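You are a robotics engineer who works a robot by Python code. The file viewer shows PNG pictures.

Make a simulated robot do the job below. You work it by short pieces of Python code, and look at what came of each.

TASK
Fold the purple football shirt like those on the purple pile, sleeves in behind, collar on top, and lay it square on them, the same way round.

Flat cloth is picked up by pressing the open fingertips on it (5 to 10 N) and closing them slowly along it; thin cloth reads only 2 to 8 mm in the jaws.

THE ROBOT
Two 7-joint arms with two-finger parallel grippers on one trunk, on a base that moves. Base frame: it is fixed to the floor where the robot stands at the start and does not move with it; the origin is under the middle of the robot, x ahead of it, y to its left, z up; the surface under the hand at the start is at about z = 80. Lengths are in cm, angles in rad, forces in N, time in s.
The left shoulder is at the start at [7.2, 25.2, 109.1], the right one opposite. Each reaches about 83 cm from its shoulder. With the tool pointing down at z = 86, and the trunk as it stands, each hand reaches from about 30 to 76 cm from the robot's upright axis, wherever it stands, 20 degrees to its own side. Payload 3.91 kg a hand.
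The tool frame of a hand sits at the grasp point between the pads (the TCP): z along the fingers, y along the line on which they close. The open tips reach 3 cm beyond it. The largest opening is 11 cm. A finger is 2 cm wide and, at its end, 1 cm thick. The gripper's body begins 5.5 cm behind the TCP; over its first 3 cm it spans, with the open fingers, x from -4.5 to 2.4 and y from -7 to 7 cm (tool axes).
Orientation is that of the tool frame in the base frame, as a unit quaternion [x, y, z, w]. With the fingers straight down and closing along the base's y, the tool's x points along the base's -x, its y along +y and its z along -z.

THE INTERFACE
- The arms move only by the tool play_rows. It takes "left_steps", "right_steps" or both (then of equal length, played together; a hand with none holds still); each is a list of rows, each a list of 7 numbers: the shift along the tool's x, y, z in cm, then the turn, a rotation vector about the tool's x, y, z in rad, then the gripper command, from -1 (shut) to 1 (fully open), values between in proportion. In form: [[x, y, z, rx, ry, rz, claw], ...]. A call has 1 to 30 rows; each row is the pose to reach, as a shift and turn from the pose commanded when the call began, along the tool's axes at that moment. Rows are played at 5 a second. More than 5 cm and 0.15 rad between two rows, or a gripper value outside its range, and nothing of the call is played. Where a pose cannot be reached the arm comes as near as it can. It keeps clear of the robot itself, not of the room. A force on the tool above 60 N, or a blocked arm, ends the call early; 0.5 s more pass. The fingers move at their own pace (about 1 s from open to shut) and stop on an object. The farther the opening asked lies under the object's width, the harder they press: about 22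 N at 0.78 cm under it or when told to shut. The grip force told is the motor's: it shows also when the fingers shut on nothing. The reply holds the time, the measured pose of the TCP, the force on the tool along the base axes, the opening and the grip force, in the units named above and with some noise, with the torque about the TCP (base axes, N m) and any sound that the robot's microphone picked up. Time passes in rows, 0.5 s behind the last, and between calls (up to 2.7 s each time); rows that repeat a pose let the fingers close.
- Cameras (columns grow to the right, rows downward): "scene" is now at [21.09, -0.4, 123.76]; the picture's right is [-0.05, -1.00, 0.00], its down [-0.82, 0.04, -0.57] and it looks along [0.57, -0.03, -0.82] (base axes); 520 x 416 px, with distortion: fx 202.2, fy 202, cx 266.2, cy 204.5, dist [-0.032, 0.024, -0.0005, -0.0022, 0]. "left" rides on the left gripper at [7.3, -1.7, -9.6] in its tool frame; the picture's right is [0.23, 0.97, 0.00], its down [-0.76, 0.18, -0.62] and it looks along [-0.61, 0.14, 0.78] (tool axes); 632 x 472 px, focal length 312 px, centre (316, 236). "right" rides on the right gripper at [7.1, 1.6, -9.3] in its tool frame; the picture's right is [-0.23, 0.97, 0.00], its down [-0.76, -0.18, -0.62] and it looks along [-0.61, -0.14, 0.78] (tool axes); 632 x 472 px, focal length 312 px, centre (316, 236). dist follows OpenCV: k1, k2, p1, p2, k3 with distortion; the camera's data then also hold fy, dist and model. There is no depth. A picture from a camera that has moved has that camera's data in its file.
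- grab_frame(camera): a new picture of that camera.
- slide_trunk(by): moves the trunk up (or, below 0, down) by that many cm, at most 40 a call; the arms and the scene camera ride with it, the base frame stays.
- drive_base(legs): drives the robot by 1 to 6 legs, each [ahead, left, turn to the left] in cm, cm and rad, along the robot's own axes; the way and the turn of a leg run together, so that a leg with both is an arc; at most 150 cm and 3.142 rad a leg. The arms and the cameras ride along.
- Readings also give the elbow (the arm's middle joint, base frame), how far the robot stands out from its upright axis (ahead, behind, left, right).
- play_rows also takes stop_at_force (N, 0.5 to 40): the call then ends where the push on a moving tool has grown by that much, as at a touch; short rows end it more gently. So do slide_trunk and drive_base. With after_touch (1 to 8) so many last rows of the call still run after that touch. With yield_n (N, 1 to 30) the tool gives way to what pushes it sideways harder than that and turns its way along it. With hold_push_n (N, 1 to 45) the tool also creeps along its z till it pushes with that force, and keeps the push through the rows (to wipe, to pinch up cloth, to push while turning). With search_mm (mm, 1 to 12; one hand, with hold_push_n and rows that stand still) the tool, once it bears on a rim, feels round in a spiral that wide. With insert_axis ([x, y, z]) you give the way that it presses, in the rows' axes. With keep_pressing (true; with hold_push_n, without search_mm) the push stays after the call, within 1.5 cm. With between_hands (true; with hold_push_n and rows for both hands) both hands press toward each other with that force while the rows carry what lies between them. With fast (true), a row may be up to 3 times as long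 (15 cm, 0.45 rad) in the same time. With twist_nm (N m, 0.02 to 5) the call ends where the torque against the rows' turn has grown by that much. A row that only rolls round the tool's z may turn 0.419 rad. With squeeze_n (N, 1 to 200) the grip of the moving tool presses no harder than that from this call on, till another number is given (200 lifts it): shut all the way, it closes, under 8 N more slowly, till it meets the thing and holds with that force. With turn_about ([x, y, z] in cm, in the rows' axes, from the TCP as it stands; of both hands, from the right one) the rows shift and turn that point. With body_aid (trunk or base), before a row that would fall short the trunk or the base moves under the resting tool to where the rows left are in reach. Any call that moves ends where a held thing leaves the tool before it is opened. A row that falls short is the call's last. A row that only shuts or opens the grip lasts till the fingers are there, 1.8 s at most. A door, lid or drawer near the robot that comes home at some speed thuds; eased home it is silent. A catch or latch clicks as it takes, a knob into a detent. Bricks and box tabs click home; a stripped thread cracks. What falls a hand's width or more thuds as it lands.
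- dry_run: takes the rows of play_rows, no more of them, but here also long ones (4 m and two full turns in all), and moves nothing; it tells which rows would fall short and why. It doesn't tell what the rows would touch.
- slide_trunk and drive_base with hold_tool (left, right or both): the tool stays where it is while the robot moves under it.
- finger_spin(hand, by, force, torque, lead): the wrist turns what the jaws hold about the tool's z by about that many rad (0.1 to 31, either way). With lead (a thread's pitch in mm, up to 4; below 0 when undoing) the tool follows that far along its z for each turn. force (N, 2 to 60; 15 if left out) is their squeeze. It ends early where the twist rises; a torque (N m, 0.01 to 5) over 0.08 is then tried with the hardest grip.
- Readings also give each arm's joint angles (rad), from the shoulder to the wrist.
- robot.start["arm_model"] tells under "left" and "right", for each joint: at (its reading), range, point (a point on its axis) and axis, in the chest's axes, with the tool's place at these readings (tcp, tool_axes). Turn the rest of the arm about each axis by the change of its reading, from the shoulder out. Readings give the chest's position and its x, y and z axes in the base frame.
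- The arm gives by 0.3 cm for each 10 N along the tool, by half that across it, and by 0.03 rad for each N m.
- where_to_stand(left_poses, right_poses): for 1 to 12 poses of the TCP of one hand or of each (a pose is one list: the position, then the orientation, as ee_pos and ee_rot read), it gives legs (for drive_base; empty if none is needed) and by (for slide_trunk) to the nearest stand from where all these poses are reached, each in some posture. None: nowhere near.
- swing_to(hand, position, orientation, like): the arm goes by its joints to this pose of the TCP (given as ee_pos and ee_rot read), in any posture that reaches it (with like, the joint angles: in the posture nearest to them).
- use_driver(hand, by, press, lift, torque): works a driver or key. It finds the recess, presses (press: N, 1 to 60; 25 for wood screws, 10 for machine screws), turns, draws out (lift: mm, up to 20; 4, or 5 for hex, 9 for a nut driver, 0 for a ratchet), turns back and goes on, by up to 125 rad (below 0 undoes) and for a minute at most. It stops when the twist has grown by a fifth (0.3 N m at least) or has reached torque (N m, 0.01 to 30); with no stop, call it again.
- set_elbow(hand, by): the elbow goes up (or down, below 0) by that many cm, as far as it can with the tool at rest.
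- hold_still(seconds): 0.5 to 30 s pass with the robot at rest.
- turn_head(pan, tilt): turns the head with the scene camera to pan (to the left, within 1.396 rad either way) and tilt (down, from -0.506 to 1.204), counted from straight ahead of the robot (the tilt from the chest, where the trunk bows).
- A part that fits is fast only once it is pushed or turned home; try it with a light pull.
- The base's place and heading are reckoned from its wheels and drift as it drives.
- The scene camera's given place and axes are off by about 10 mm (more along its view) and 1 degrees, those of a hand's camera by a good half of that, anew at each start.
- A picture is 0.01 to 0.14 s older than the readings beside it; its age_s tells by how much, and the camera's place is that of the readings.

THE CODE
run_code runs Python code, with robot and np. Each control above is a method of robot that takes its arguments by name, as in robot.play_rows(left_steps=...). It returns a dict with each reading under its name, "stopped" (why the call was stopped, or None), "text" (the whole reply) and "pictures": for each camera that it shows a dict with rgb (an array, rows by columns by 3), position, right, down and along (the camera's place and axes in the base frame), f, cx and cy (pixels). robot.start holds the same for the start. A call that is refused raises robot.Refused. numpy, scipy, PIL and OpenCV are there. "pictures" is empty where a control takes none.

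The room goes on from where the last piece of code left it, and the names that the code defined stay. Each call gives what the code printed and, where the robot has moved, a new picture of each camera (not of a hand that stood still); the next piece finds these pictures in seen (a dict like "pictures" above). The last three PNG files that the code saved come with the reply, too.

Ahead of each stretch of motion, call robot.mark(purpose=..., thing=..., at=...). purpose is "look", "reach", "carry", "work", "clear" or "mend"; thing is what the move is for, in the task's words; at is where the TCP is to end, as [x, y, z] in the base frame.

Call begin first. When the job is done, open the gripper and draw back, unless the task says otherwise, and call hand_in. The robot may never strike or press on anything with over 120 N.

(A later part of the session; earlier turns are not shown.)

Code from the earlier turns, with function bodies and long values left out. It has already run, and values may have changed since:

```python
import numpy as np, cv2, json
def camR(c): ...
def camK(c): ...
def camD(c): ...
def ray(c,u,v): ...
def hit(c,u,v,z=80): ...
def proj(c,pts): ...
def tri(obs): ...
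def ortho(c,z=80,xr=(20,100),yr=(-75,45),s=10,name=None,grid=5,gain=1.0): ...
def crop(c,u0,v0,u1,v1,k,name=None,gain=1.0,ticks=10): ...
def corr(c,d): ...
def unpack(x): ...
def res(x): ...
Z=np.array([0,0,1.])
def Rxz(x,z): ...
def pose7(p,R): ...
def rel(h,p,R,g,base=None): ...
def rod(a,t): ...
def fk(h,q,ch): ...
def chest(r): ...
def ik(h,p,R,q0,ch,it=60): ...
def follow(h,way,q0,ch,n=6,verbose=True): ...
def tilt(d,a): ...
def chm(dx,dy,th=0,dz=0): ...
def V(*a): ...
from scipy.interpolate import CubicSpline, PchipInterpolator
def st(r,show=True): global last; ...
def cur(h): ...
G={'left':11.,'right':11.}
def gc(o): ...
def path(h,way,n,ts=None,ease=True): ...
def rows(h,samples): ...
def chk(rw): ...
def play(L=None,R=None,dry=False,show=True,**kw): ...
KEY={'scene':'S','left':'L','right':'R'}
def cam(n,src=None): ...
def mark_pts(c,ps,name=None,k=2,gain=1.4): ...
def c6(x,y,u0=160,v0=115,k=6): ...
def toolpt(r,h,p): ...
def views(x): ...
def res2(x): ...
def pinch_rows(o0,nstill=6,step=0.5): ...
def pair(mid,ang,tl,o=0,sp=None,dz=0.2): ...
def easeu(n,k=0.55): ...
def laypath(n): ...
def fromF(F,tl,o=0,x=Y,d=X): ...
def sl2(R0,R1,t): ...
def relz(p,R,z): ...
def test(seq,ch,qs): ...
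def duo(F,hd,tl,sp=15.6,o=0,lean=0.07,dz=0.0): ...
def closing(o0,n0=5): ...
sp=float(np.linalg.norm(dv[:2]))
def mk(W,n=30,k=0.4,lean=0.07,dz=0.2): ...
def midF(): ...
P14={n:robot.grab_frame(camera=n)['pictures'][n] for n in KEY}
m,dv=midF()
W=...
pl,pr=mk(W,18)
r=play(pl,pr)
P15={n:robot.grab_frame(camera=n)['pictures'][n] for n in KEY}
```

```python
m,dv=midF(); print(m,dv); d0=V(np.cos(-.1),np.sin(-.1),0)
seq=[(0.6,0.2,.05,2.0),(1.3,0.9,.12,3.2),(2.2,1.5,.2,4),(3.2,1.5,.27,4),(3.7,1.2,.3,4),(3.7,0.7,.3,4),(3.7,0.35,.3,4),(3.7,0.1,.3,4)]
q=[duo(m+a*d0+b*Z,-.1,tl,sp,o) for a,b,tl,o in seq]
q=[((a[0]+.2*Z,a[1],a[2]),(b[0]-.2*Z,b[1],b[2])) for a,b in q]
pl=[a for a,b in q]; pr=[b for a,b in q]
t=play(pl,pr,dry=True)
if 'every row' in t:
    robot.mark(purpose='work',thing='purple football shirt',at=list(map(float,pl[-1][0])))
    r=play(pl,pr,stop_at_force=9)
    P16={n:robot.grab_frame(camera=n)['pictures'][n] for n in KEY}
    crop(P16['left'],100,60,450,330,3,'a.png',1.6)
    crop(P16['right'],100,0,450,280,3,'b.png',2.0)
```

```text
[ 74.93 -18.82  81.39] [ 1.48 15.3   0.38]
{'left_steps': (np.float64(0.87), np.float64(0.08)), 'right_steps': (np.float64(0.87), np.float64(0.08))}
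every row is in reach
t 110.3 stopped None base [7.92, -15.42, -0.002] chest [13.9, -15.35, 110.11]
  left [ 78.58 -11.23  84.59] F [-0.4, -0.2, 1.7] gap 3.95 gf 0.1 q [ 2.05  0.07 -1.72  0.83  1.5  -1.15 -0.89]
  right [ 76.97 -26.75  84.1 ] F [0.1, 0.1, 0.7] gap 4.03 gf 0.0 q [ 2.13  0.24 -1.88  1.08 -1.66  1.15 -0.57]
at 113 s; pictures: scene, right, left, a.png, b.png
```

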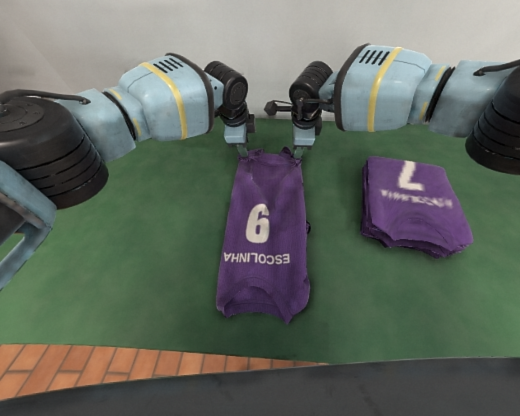

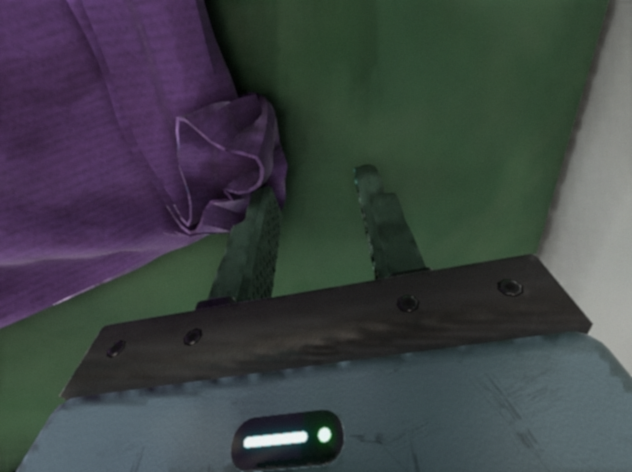

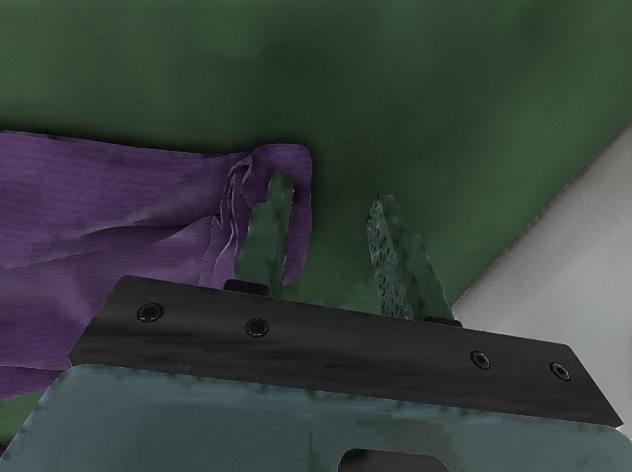

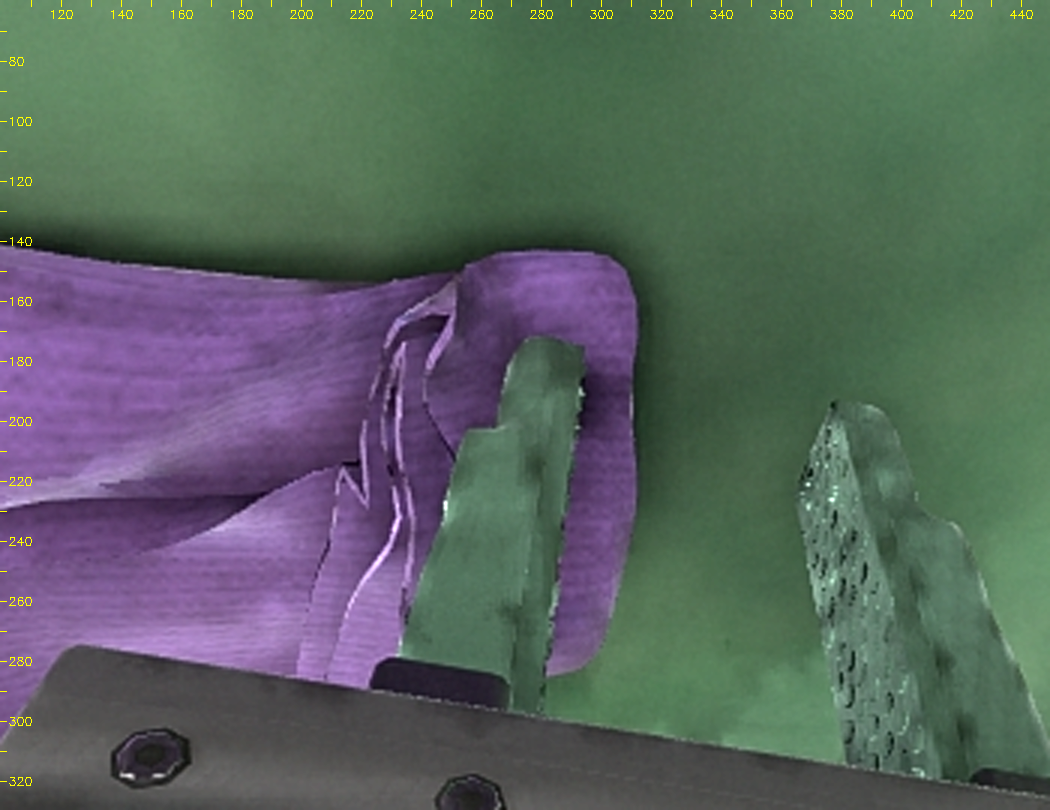

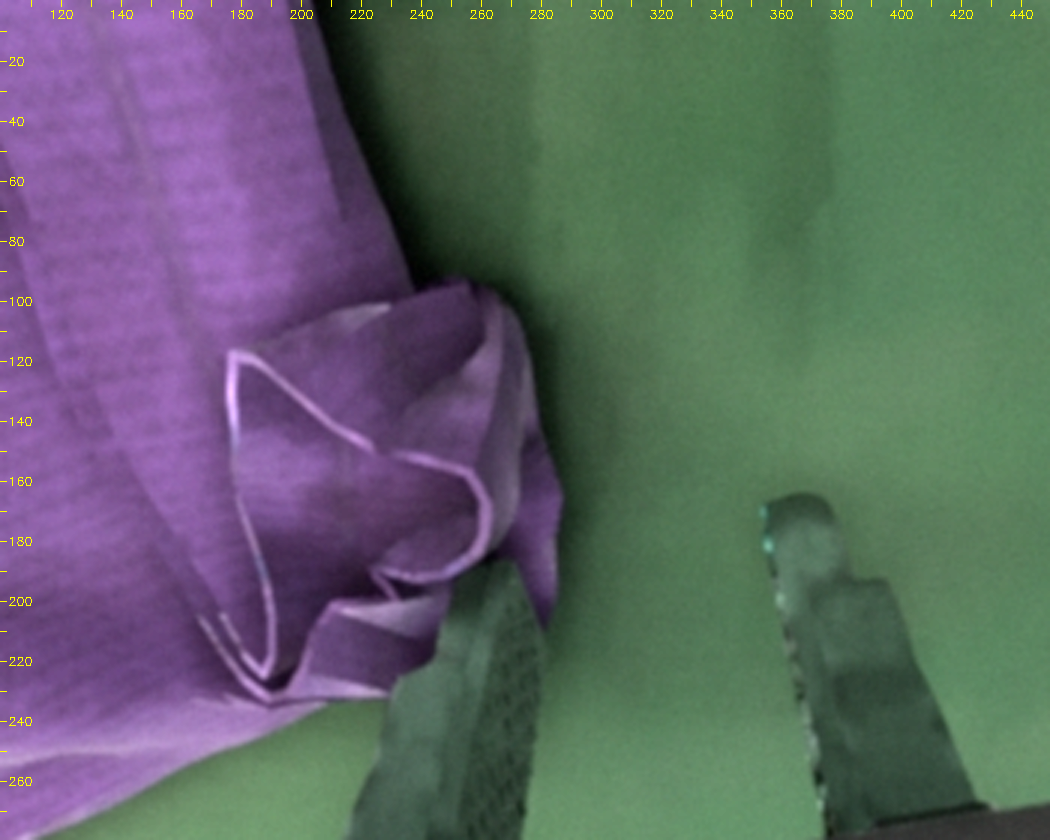

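```python
cs,cr,cl=cam('scene',P16),cam('right',P16),cam('left',P16)
crop(P16['scene'],225,135,320,185,12,'c.png',1.6)
for uv in[(178,118),(225,150),(262,170),(190,222)]: print(uv,[hit(cr,*uv,z).round(1) for z in(82,83,84)])
for uv in[(283,149),(286,147),(280,155),(292,152)]: print(uv,[hit(cs,*uv,z).round(1) for z in(82,83,84)])
```

```text
(178, 118) [array([ 74.2, -21. ,  82. ]), array([ 74.4, -20.9,  83. ]), array([ 74.6, -20.7,  84. ])]
(225, 150) [array([ 75.1, -22.8,  82. ]), array([ 75.2, -22.5,  83. ]), array([ 75.3, -22.1,  84. ])]
(262, 170) [array([ 76.1, -24.2,  82. ]), array([ 76.1, -23.8,  83. ]), array([ 76.1, -23.3,  84. ])]
(190, 222) [array([ 72.2, -24.9,  82. ]), array([ 72.6, -24.4,  83. ]), array([ 72.9, -24. ,  84. ])]
(283, 149) [array([ 77.5, -22.6,  82. ]), array([ 76.3, -22.4,  83. ]), array([ 75.2, -22.3,  84. ])]
(286, 147) [array([ 78.3, -23.6,  82. ]), array([ 77.1, -23.4,  83. ]), array([ 76. , -23.2,  84. ])]
(280, 155) [array([ 75. , -21.5,  82. ]), array([ 73.9, -21.3,  83. ]), array([ 72.7, -21.2,  84. ])]
(292, 152) [array([ 76. , -25.1,  82. ]), array([ 74.9, -24.9,  83. ]), array([ 73.8, -24.6,  84. ])]
at 113 s; pictures: c.png
```

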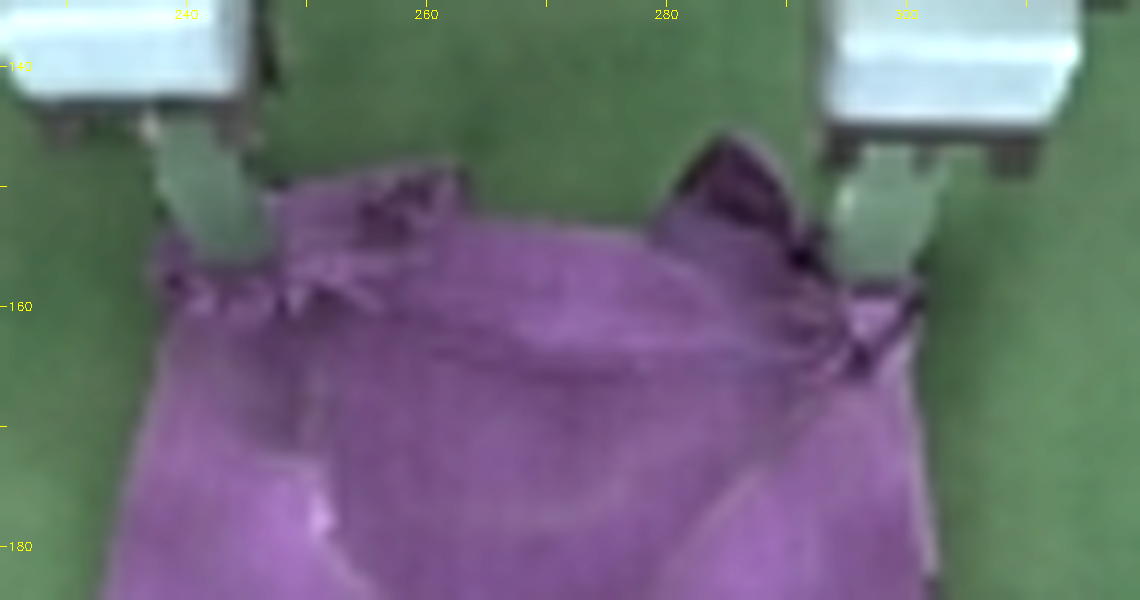

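```python
l0=V(-d0[1],d0[0],0)
def rp(F,tl,o): return fromF(F,tl,o,l0,d0)
def path2(h,way,n,ts):
    return path(h,way,n,ts=ts,ease=False)
(hl,Rhl,_),(hr,Rhr,_)=duo((57.0,-16.7,86.0),-0.1,0,15.4)
pa,Ra=cur('left')
pl=path('left',[(pa+V(-.3,0,4.5),Ra,4.5),(V(65,-9.5,90),sl2(Ra,Rhl,.7),5.5),(hl,Rhl,6)],16,ts=[.2,.5,1],ease=False)
pr=path('right',[rp((78.3,-26.6,84.8),.3,2.5),rp((79.2,-25.5,85),.3,0.0),rp((79,-23.2,84.2),.3,0),rp((77.3,-23,83.2),.27,0),rp((75.5,-22.8,82.4),.2,0),rp((74.7,-22.7,81.3),.12,0),rp((74.7,-22.7,80.7),.1,0)],16,ts=[.2,.38,.55,.68,.78,.88,1],ease=False)
pr=[(p,R,o if o>1.2 else 0) for p,R,o in pr]
t=play(pl,pr,dry=True)
if 'every row' in t:
    robot.mark(purpose='work',thing='purple football shirt',at=list(map(float,pr[-1][0])))
    r=play(pl,pr)
    robot.mark(purpose='reach',thing='purple football shirt',at=list(map(float,hr)))
    pb,Rb=cur('right')
    pr=path('right',[(pb+V(-.5,-.3,4),Rb,1.5),(V(66,-25.3,90),Rhr,5),(hr,Rhr,6)],11,ts=[.25,.6,1])
    t=play(None,pr,dry=True)
    if 'every row' in t: r=play(None,pr)
    P17={n:robot.grab_frame(camera=n)['pictures'][n] for n in KEY}
    ortho(cam('scene',P17),81.5,(25,85),(-42,5),18,'c.png',gain=1.5)
```

```text
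{'left_steps': (np.float64(3.72), np.float64(0.044)), 'right_steps': (np.float64(1.59), np.float64(0.05))}
every row is in reach
t 120.4 stopped None base [7.93, -15.42, -0.002] chest [13.92, -15.35, 110.01]
  left [57.76 -8.87 88.89] F [-0.4, 0.1, 0.0] gap 5.84 gf 0.1 q [ 2.19  0.43 -1.72  1.75  1.66 -1.39 -0.36]
  right [ 74.4  -22.68  83.77] F [0.5, 0.2, 2.1] gap 0.0 gf 17.6 q [ 2.11  0.12 -1.84  0.93 -1.48  1.3  -0.67]
{'right_steps': (np.float64(3.53), np.float64(0.036))}
every row is in reach
t 123.3 stopped None base [7.92, -15.42, -0.002] chest [13.95, -15.36, 109.93]
  left [57.8  -8.86 88.89] F [-0.2, 0.0, 0.0] gap 5.84 gf 0.0 q [ 2.19  0.43 -1.72  1.75  1.66 -1.39 -0.36]
  right [ 56.17 -24.44  88.95] F [0.2, 0.0, 0.0] gap 5.88 gf 0.0 q [ 2.29  0.47 -1.83  1.84 -1.46  1.36 -0.14]
at 123 s; pictures: scene, right, left, c.png
```

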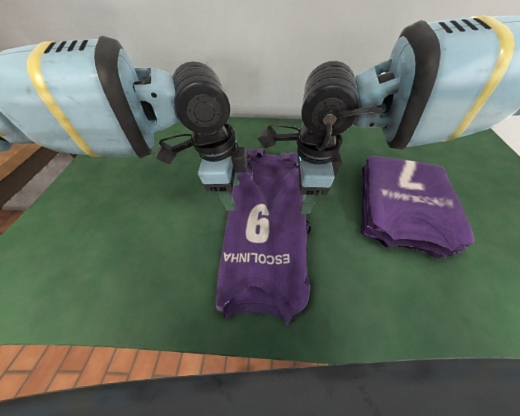

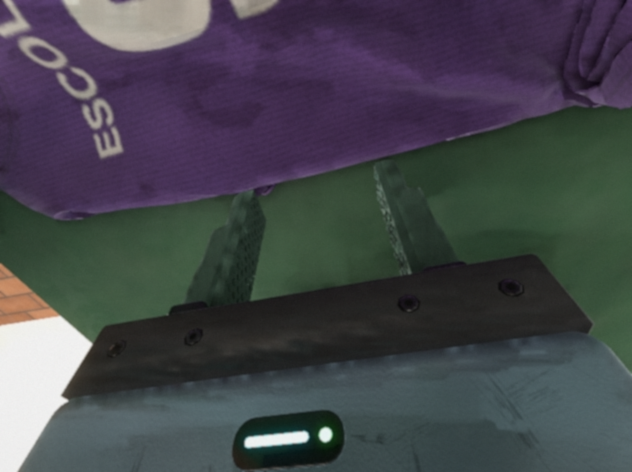

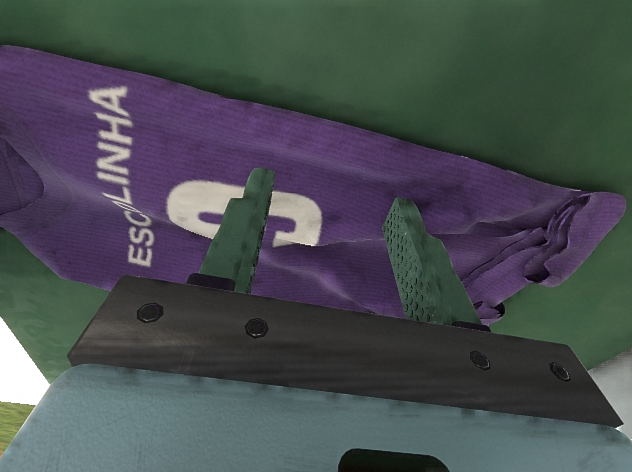

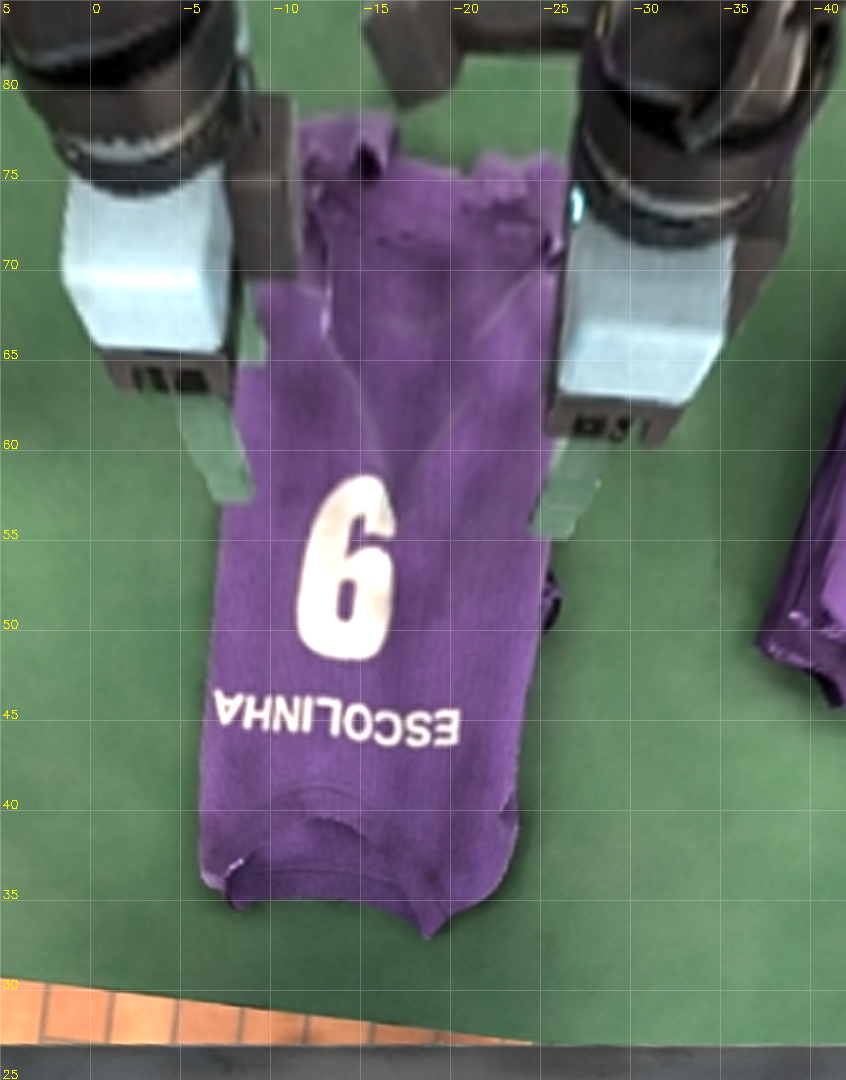

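```python
cs,cr,cl=cam('scene',P17),cam('right',P17),cam('left',P17)
crop(P17['scene'],205,180,325,330,8,'c.png',1.5)
crop(P17['left'],0,30,400,330,3,'a.png',1.6)
crop(P17['right'],0,0,400,260,3,'b.png',1.9)
```

```text
at 123 s; pictures: c.png, a.png, b.png
```

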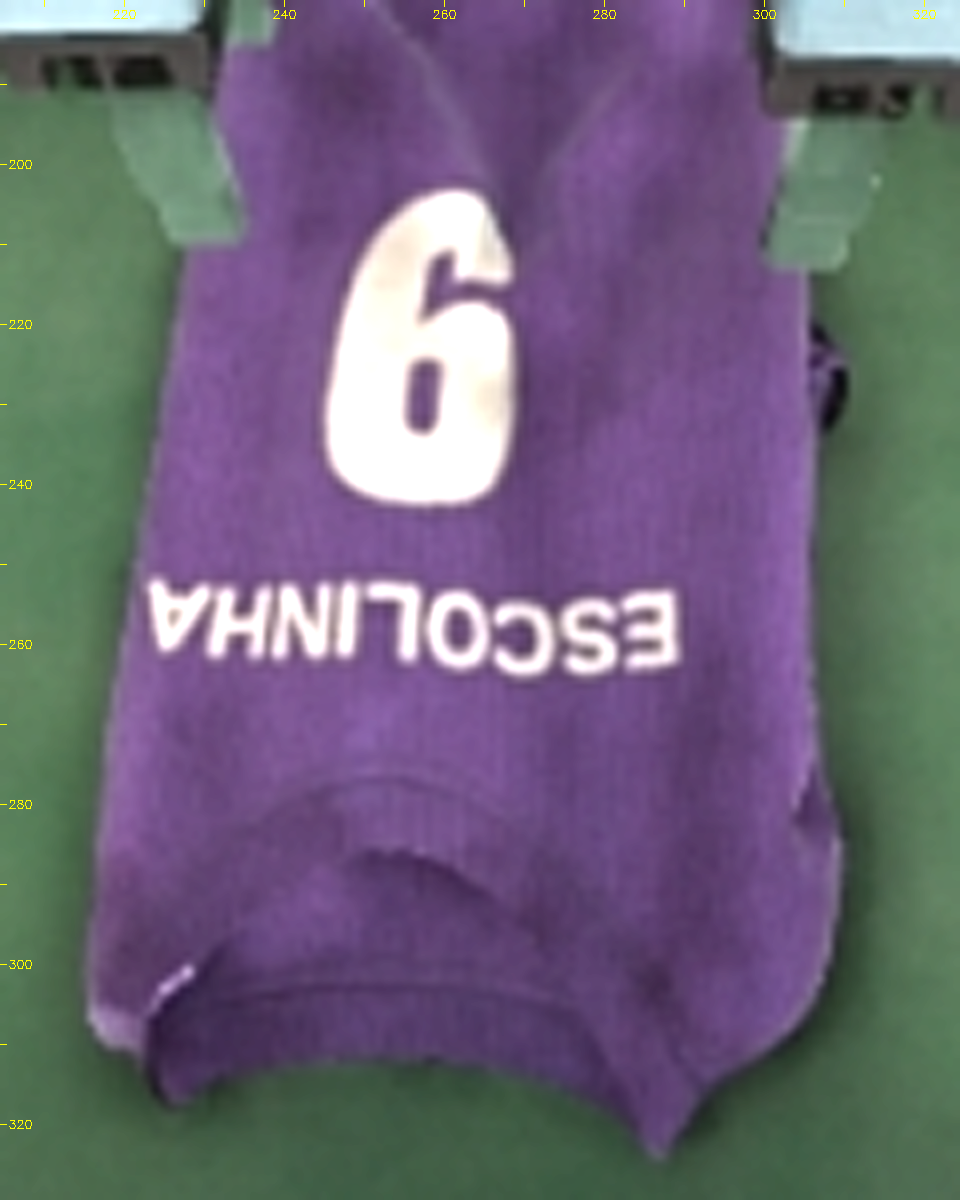

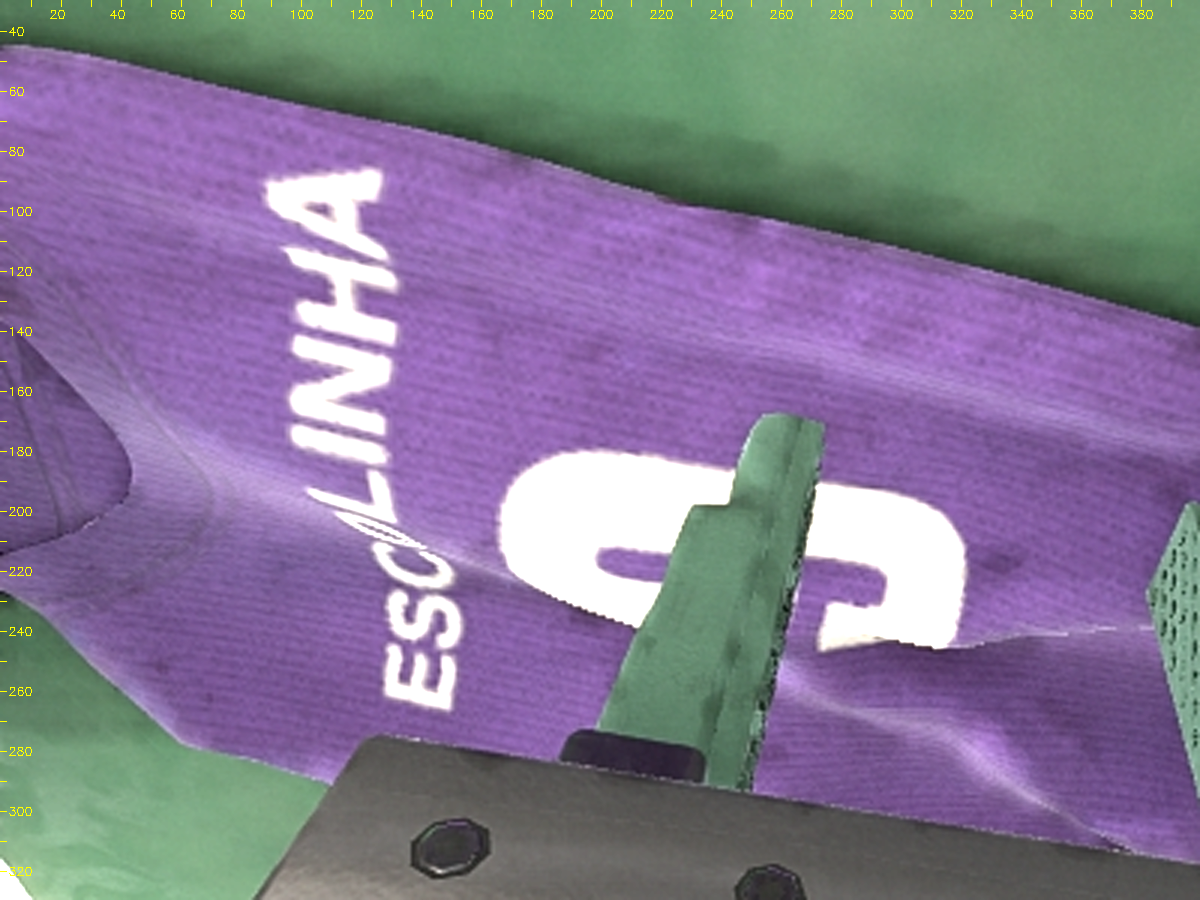

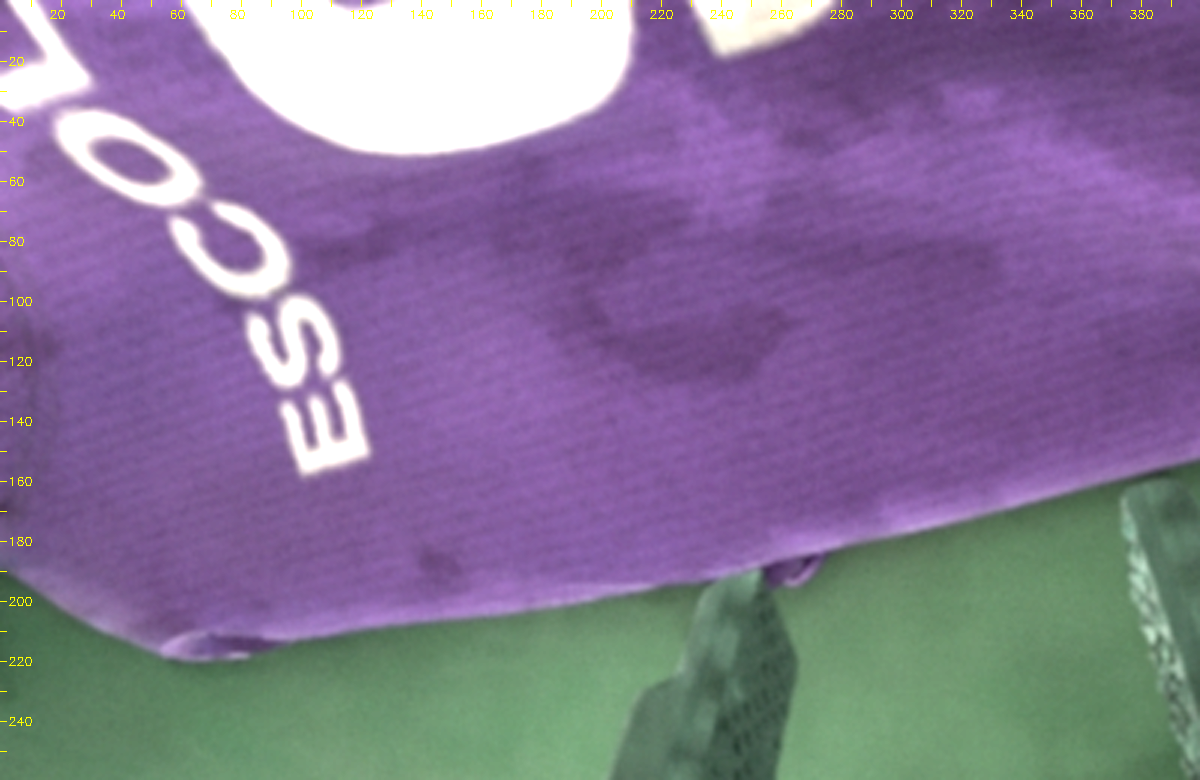

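```python
s8=lambda x,y:c6(x,y,205,180,8); a3=lambda x,y:c6(x,y,0,30,3); b3=lambda x,y:c6(x,y,0,0,3)
T={'A foot':[(cs,*s8(148,581)),(cl,*a3(382,169))],'A top':[(cs,*s8(160,647)),(cl,*a3(264,182))],
'H foot':[(cs,*s8(262,587)),(cl,*a3(398,340))],'I foot':[(cs,*s8(345,584)),(cl,*a3(387,455))],
'L foot':[(cs,*s8(417,583)),(cl,*a3(395,522)),(cr,*b3(93,86))],
'E top':[(cs,*s8(682,664)),(cl,*a3(385,698)),(cr,*b3(303,478))],'E foot':[(cs,*s8(676,592)),(cl,*a3(453,709)),(cr,*b3(371,456))],
'9 tail':[(cs,*s8(513,281)),(cl,*a3(820,651)),(cr,*b3(720,57))],'9 notch':[(cs,*s8(462,248)),(cl,*a3(886,588))],
'9 hole':[(cs,*s8(421,436)),(cl,*a3(596,561))],'scoop':[(cs,*s8(378,851)),(cl,*a3(132,468))],'peek':[(cs,*s8(845,380)),(cr,*b3(800,585))]}
for k,v in T.items(): p,e=tri(v); print(k,p,np.round(e,2))
# edges: silhouettes
def edge(c1,uvs,c2,uv2):
    f=PchipInterpolator(np.arange(len(uv2)),np.array(uv2,float))
    for uv in uvs: print('  ',min((tri([(c1,*uv),(c2,*f(t))]) for t in np.linspace(0,len(uv2)-1,200)),key=lambda a:a[1][0])[0])
for z in(80.5,81.5,82.5):
    print(z,'L: cam',hit(cl,*a3(760,218),z),hit(cl,*a3(1100,301),z),'scene',hit(cs,*s8(184,260),z),' R: cam',hit(cr,*b3(900,535),z),hit(cr,*b3(1120,477),z),'scene',hit(cs,*s8(807,285),z))
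print('tips',hit(cs,*s8(175,1108),81.5),hit(cs,*s8(658,1160),81),'hem',hit(cl,627,203,80.6))
```

```text
A foot [46.76 -6.79 81.25] [0.02 0.02]
A top [44.85 -7.23 81.52] [0.05 0.05]
H foot [46.35 -9.85 81.51] [0.02 0.02]
I foot [ 45.97 -12.04  82.3 ] [0.02 0.02]
L foot [ 45.84 -13.87  82.2 ] [0.09 0.21 0.15]
E top [ 43.61 -20.39  81.55] [0.11 0.17 0.19]
E foot [ 45.41 -20.41  81.72] [0.14 0.16 0.16]
9 tail [ 54.99 -16.79  81.77] [0.16 0.23 0.16]
9 notch [ 56.43 -15.32  81.1 ] [0.33 0.33]
9 hole [ 49.92 -14.09  82.46] [0.05 0.05]
scoop [ 39.84 -13.16  81.72] [0.51 0.51]
peek [ 51.93 -26.32  80.58] [0.03 0.03]
80.5 L: cam [53.08 -6.95 80.5 ] [59.65 -7.58 80.5 ] scene [57.23 -7.09 80.5 ]  R: cam [ 54.56 -25.94  80.5 ] [ 59.55 -26.19  80.5 ] scene [ 55.2  -25.74  80.5 ]
81.5 L: cam [53.25 -6.58 81.5 ] [59.44 -7.17 81.5 ] scene [56.59 -7.29 81.5 ]  R: cam [ 54.79 -25.45  81.5 ] [ 59.5  -25.69  81.5 ] scene [ 54.61 -25.49  81.5 ]
82.5 L: cam [53.42 -6.2  82.5 ] [59.24 -6.76 82.5 ] scene [55.94 -7.49 82.5 ]  R: cam [ 55.01 -24.96  82.5 ] [ 59.46 -25.19  82.5 ] scene [ 54.01 -25.23  82.5 ]
tips [34.43 -8.21 81.5 ] [ 32.85 -18.73  81.  ] hem [78.33 -9.97 80.6 ]
at 123 s; pictures: none, as the robot has not moved
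```

```python
(a,Rhl,_),(b,Rhr,_)=duo((56.85,-16.5,80.9),-0.1,0,15.2,dz=0.15)
robot.mark(purpose='reach',thing='purple football shirt',at=list(map(float,a)))
r=play(path('left',[(a,Rhl,5.5)],6),path('right',[(b,Rhr,5.5)],6))
ops=closing(5.5)
rw=[[0,0,0,0,0,0,gc(o)] for o in ops]
r=st(robot.play_rows(left_steps=rw,right_steps=rw,hold_push_n=8)); G['left']=G['right']=0
P18={n:robot.grab_frame(camera=n)['pictures'][n] for n in KEY}
crop(P18['left'],150,60,550,320,3,'a.png',1.7); crop(P18['right'],120,0,520,260,3,'b.png',2.0)
ortho(cam('scene',P18),81.5,(25,85),(-42,5),18,'c.png',gain=1.5)
```

```text
t 125.0 stopped None base [7.92, -15.42, -0.002] chest [13.92, -15.35, 110.0]
  left [57.59 -8.72 84.01] F [-0.4, -0.2, 0.6] gap 5.54 gf 0.2 q [ 2.12  0.43 -1.78  1.74  1.58 -1.31 -0.36]
  right [ 56.21 -24.01  83.76] F [0.2, 0.1, 1.1] gap 5.46 gf 0.1 q [ 2.21  0.44 -1.89  1.81 -1.53  1.28 -0.12]
t 131.0 stopped None base [7.92, -15.42, -0.002] chest [13.81, -15.35, 110.01]
  left [57.57 -8.88 83.23] F [0.1, -0.6, 8.1] gap 0.67 gf 18.5 q [ 2.1   0.42 -1.77  1.73  1.57 -1.3  -0.37]
  right [ 56.12 -23.99  83.16] F [-1.6, 0.2, 8.0] gap 0.59 gf 14.0 q [ 2.19  0.44 -1.89  1.8  -1.54  1.28 -0.12]
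at 131 s; pictures: scene, right, left, a.png, b.png, c.png
```

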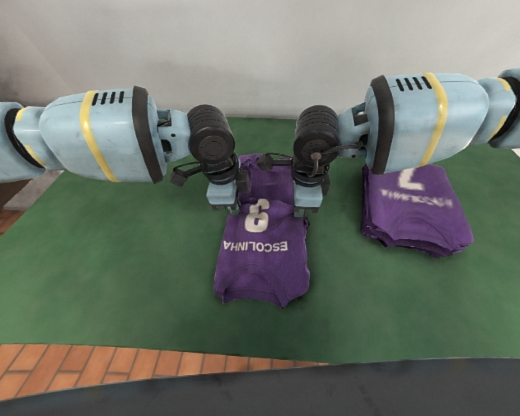

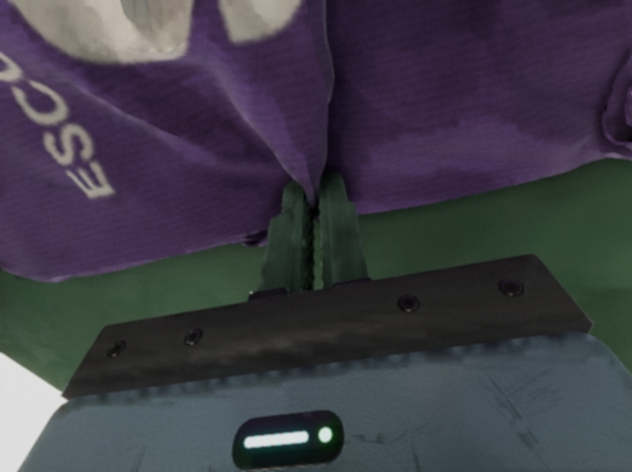

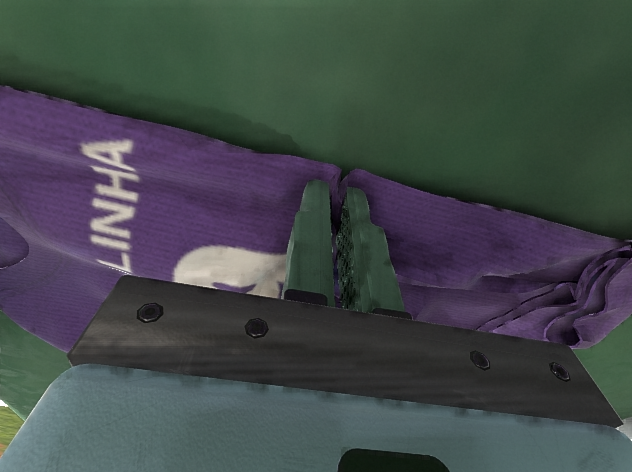

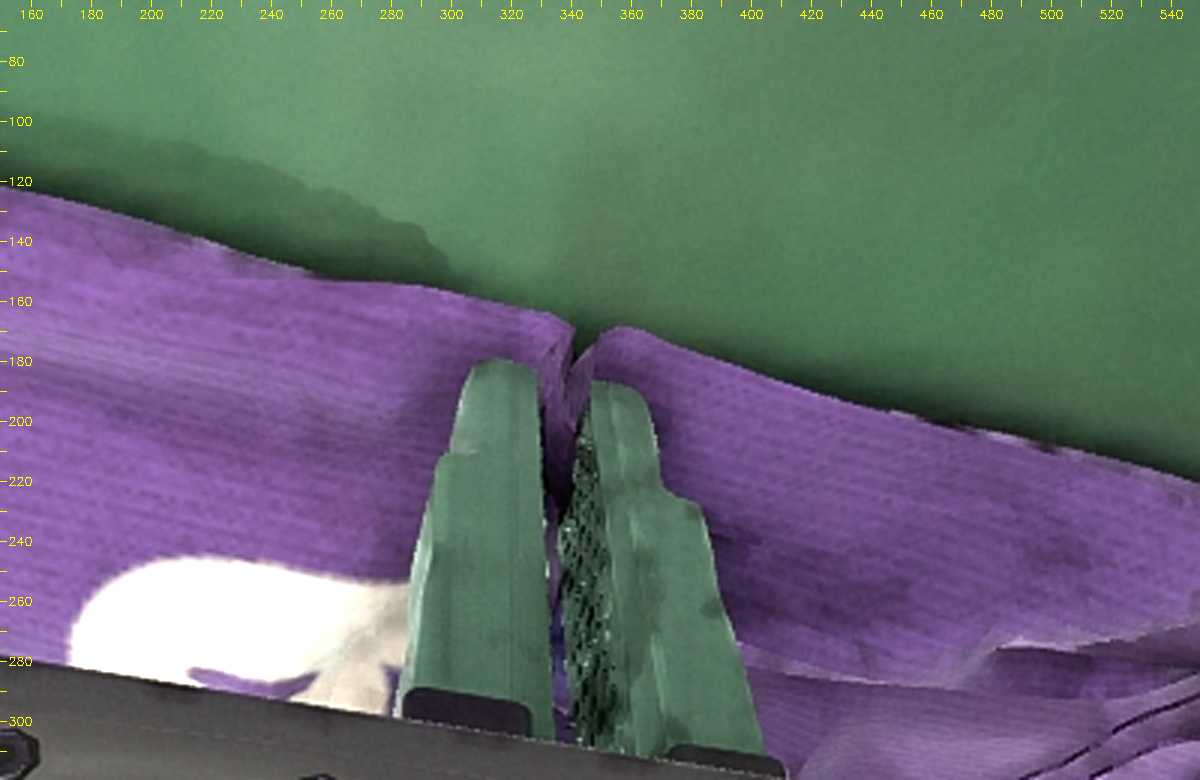

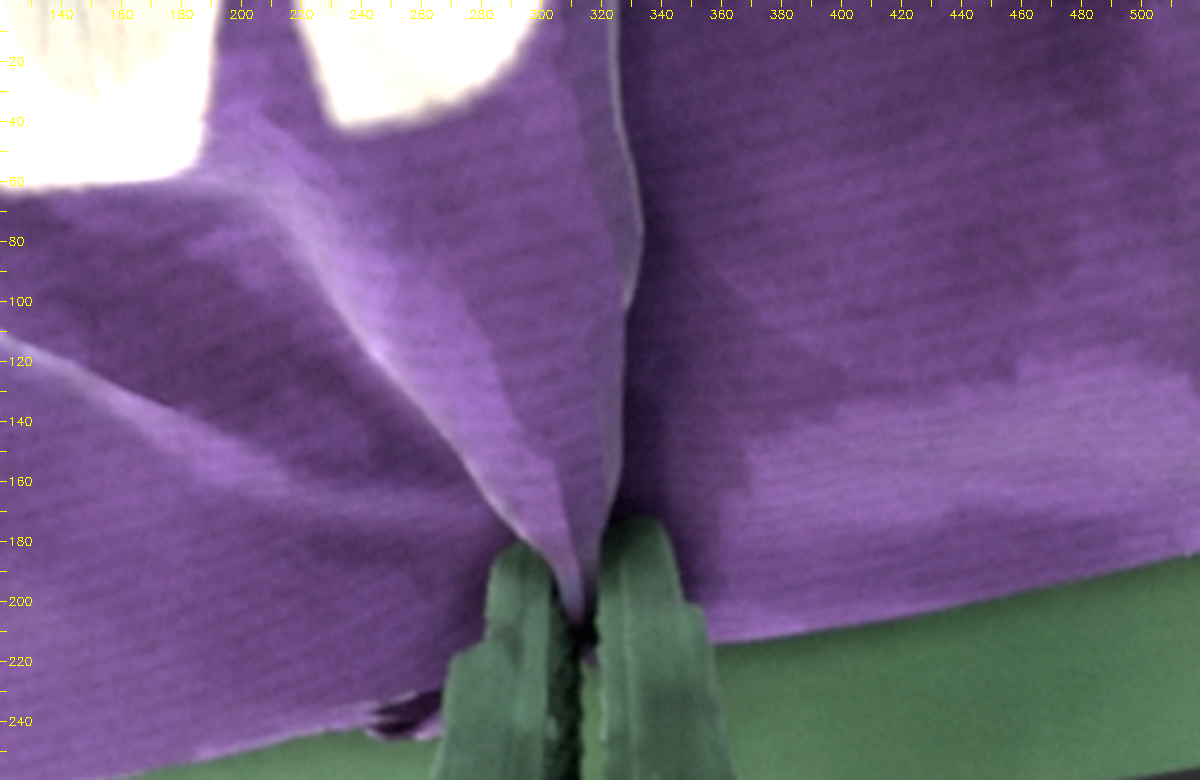

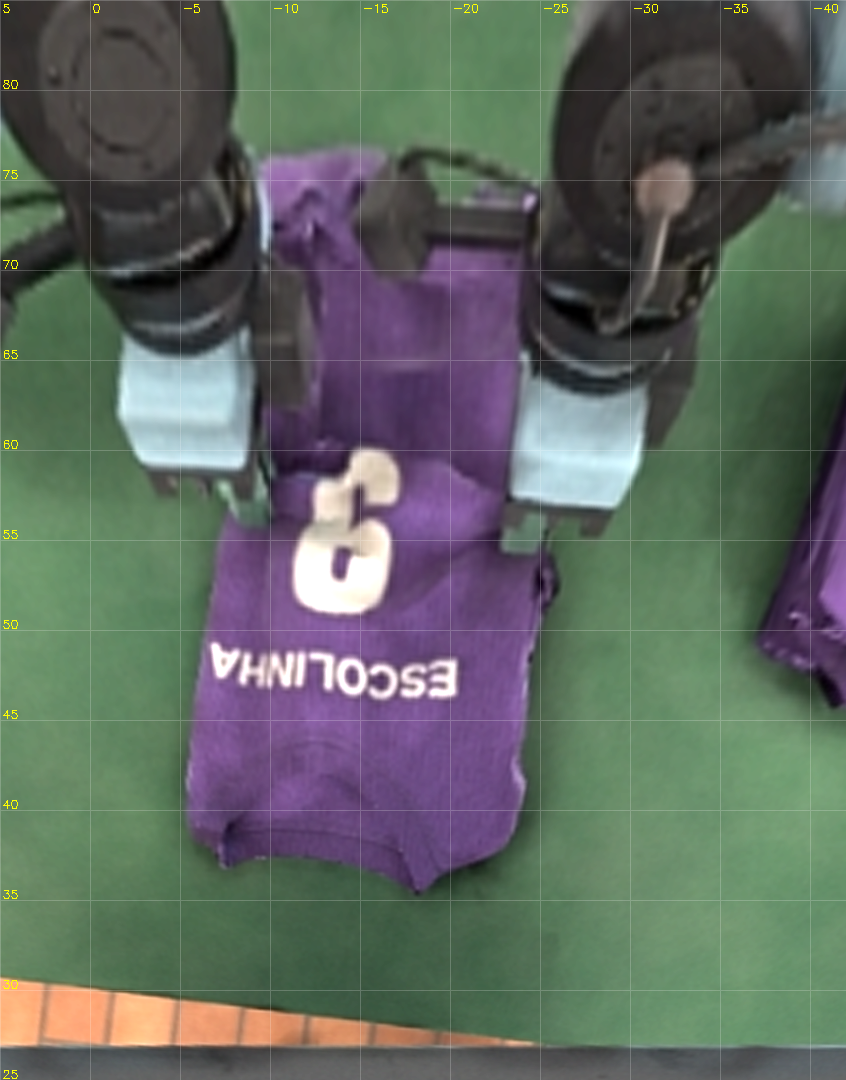

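```python
m,dv=midF(); sp0=float(np.linalg.norm(dv[:2])); print(m,dv,sp0); sp=sp0+1.1
W=np.array([(*m,-0.1,0),(56.6,-16.4,88,-0.1,0),(54,-16.1,99,-0.06,0),(50.5,-15.6,107,-0.02,0),(48,-15.4,109.5,0,0)])
d=np.linalg.norm(np.diff(W[:,:3],axis=0),axis=1); tt=np.r_[0,np.cumsum(d)]/d.sum(); f=PchipInterpolator(tt,W)
q=[duo(w[:3],w[3],w[4],np.interp(w[2]-m[2],[0.3,3],[sp0,sp]),dz=0.05) for w in f(np.clip(easeu(20,0.6),0,1))]
pl=[a for a,b in q]; pr=[b for a,b in q]
t=play(pl,pr,dry=True)
if 'every row' in t:
    robot.mark(purpose='work',thing='purple football shirt',at=list(map(float,pl[-1][0])))
    r=play(pl,pr)
    P19={n:robot.grab_frame(camera=n)['pictures'][n] for n in KEY}
    crop(P19['left'],170,0,470,300,4,'a.png',1.7); crop(P19['right'],150,0,450,260,4,'b.png',2.0)
    crop(P19['scene'],170,90,360,280,6,'c.png',1.5)
```

```text
[ 56.82 -16.54  80.2 ] [ 1.45 14.89  0.08] 14.955587556926384
{'left_steps': (np.float64(2.15), np.float64(0.01)), 'right_steps': (np.float64(2.11), np.float64(0.01))}
every row is in reach
t 135.5 stopped None base [7.92, -15.42, -0.002] chest [13.9, -15.37, 110.11]
  left [ 48.15  -7.21 112.28] F [-0.2, -0.1, -0.3] gap 0.65 gf 18.5 q [ 2.59  0.51 -1.44  1.89  2.11 -1.7  -0.11]
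  right [ 47.94 -23.44 112.05] F [0.0, 0.1, -0.5] gap 0.57 gf 13.9 q [ 2.66  0.48 -1.53  1.88 -1.    1.69 -0.12]
at 136 s; pictures: scene, right, left, a.png, b.png, c.png
```

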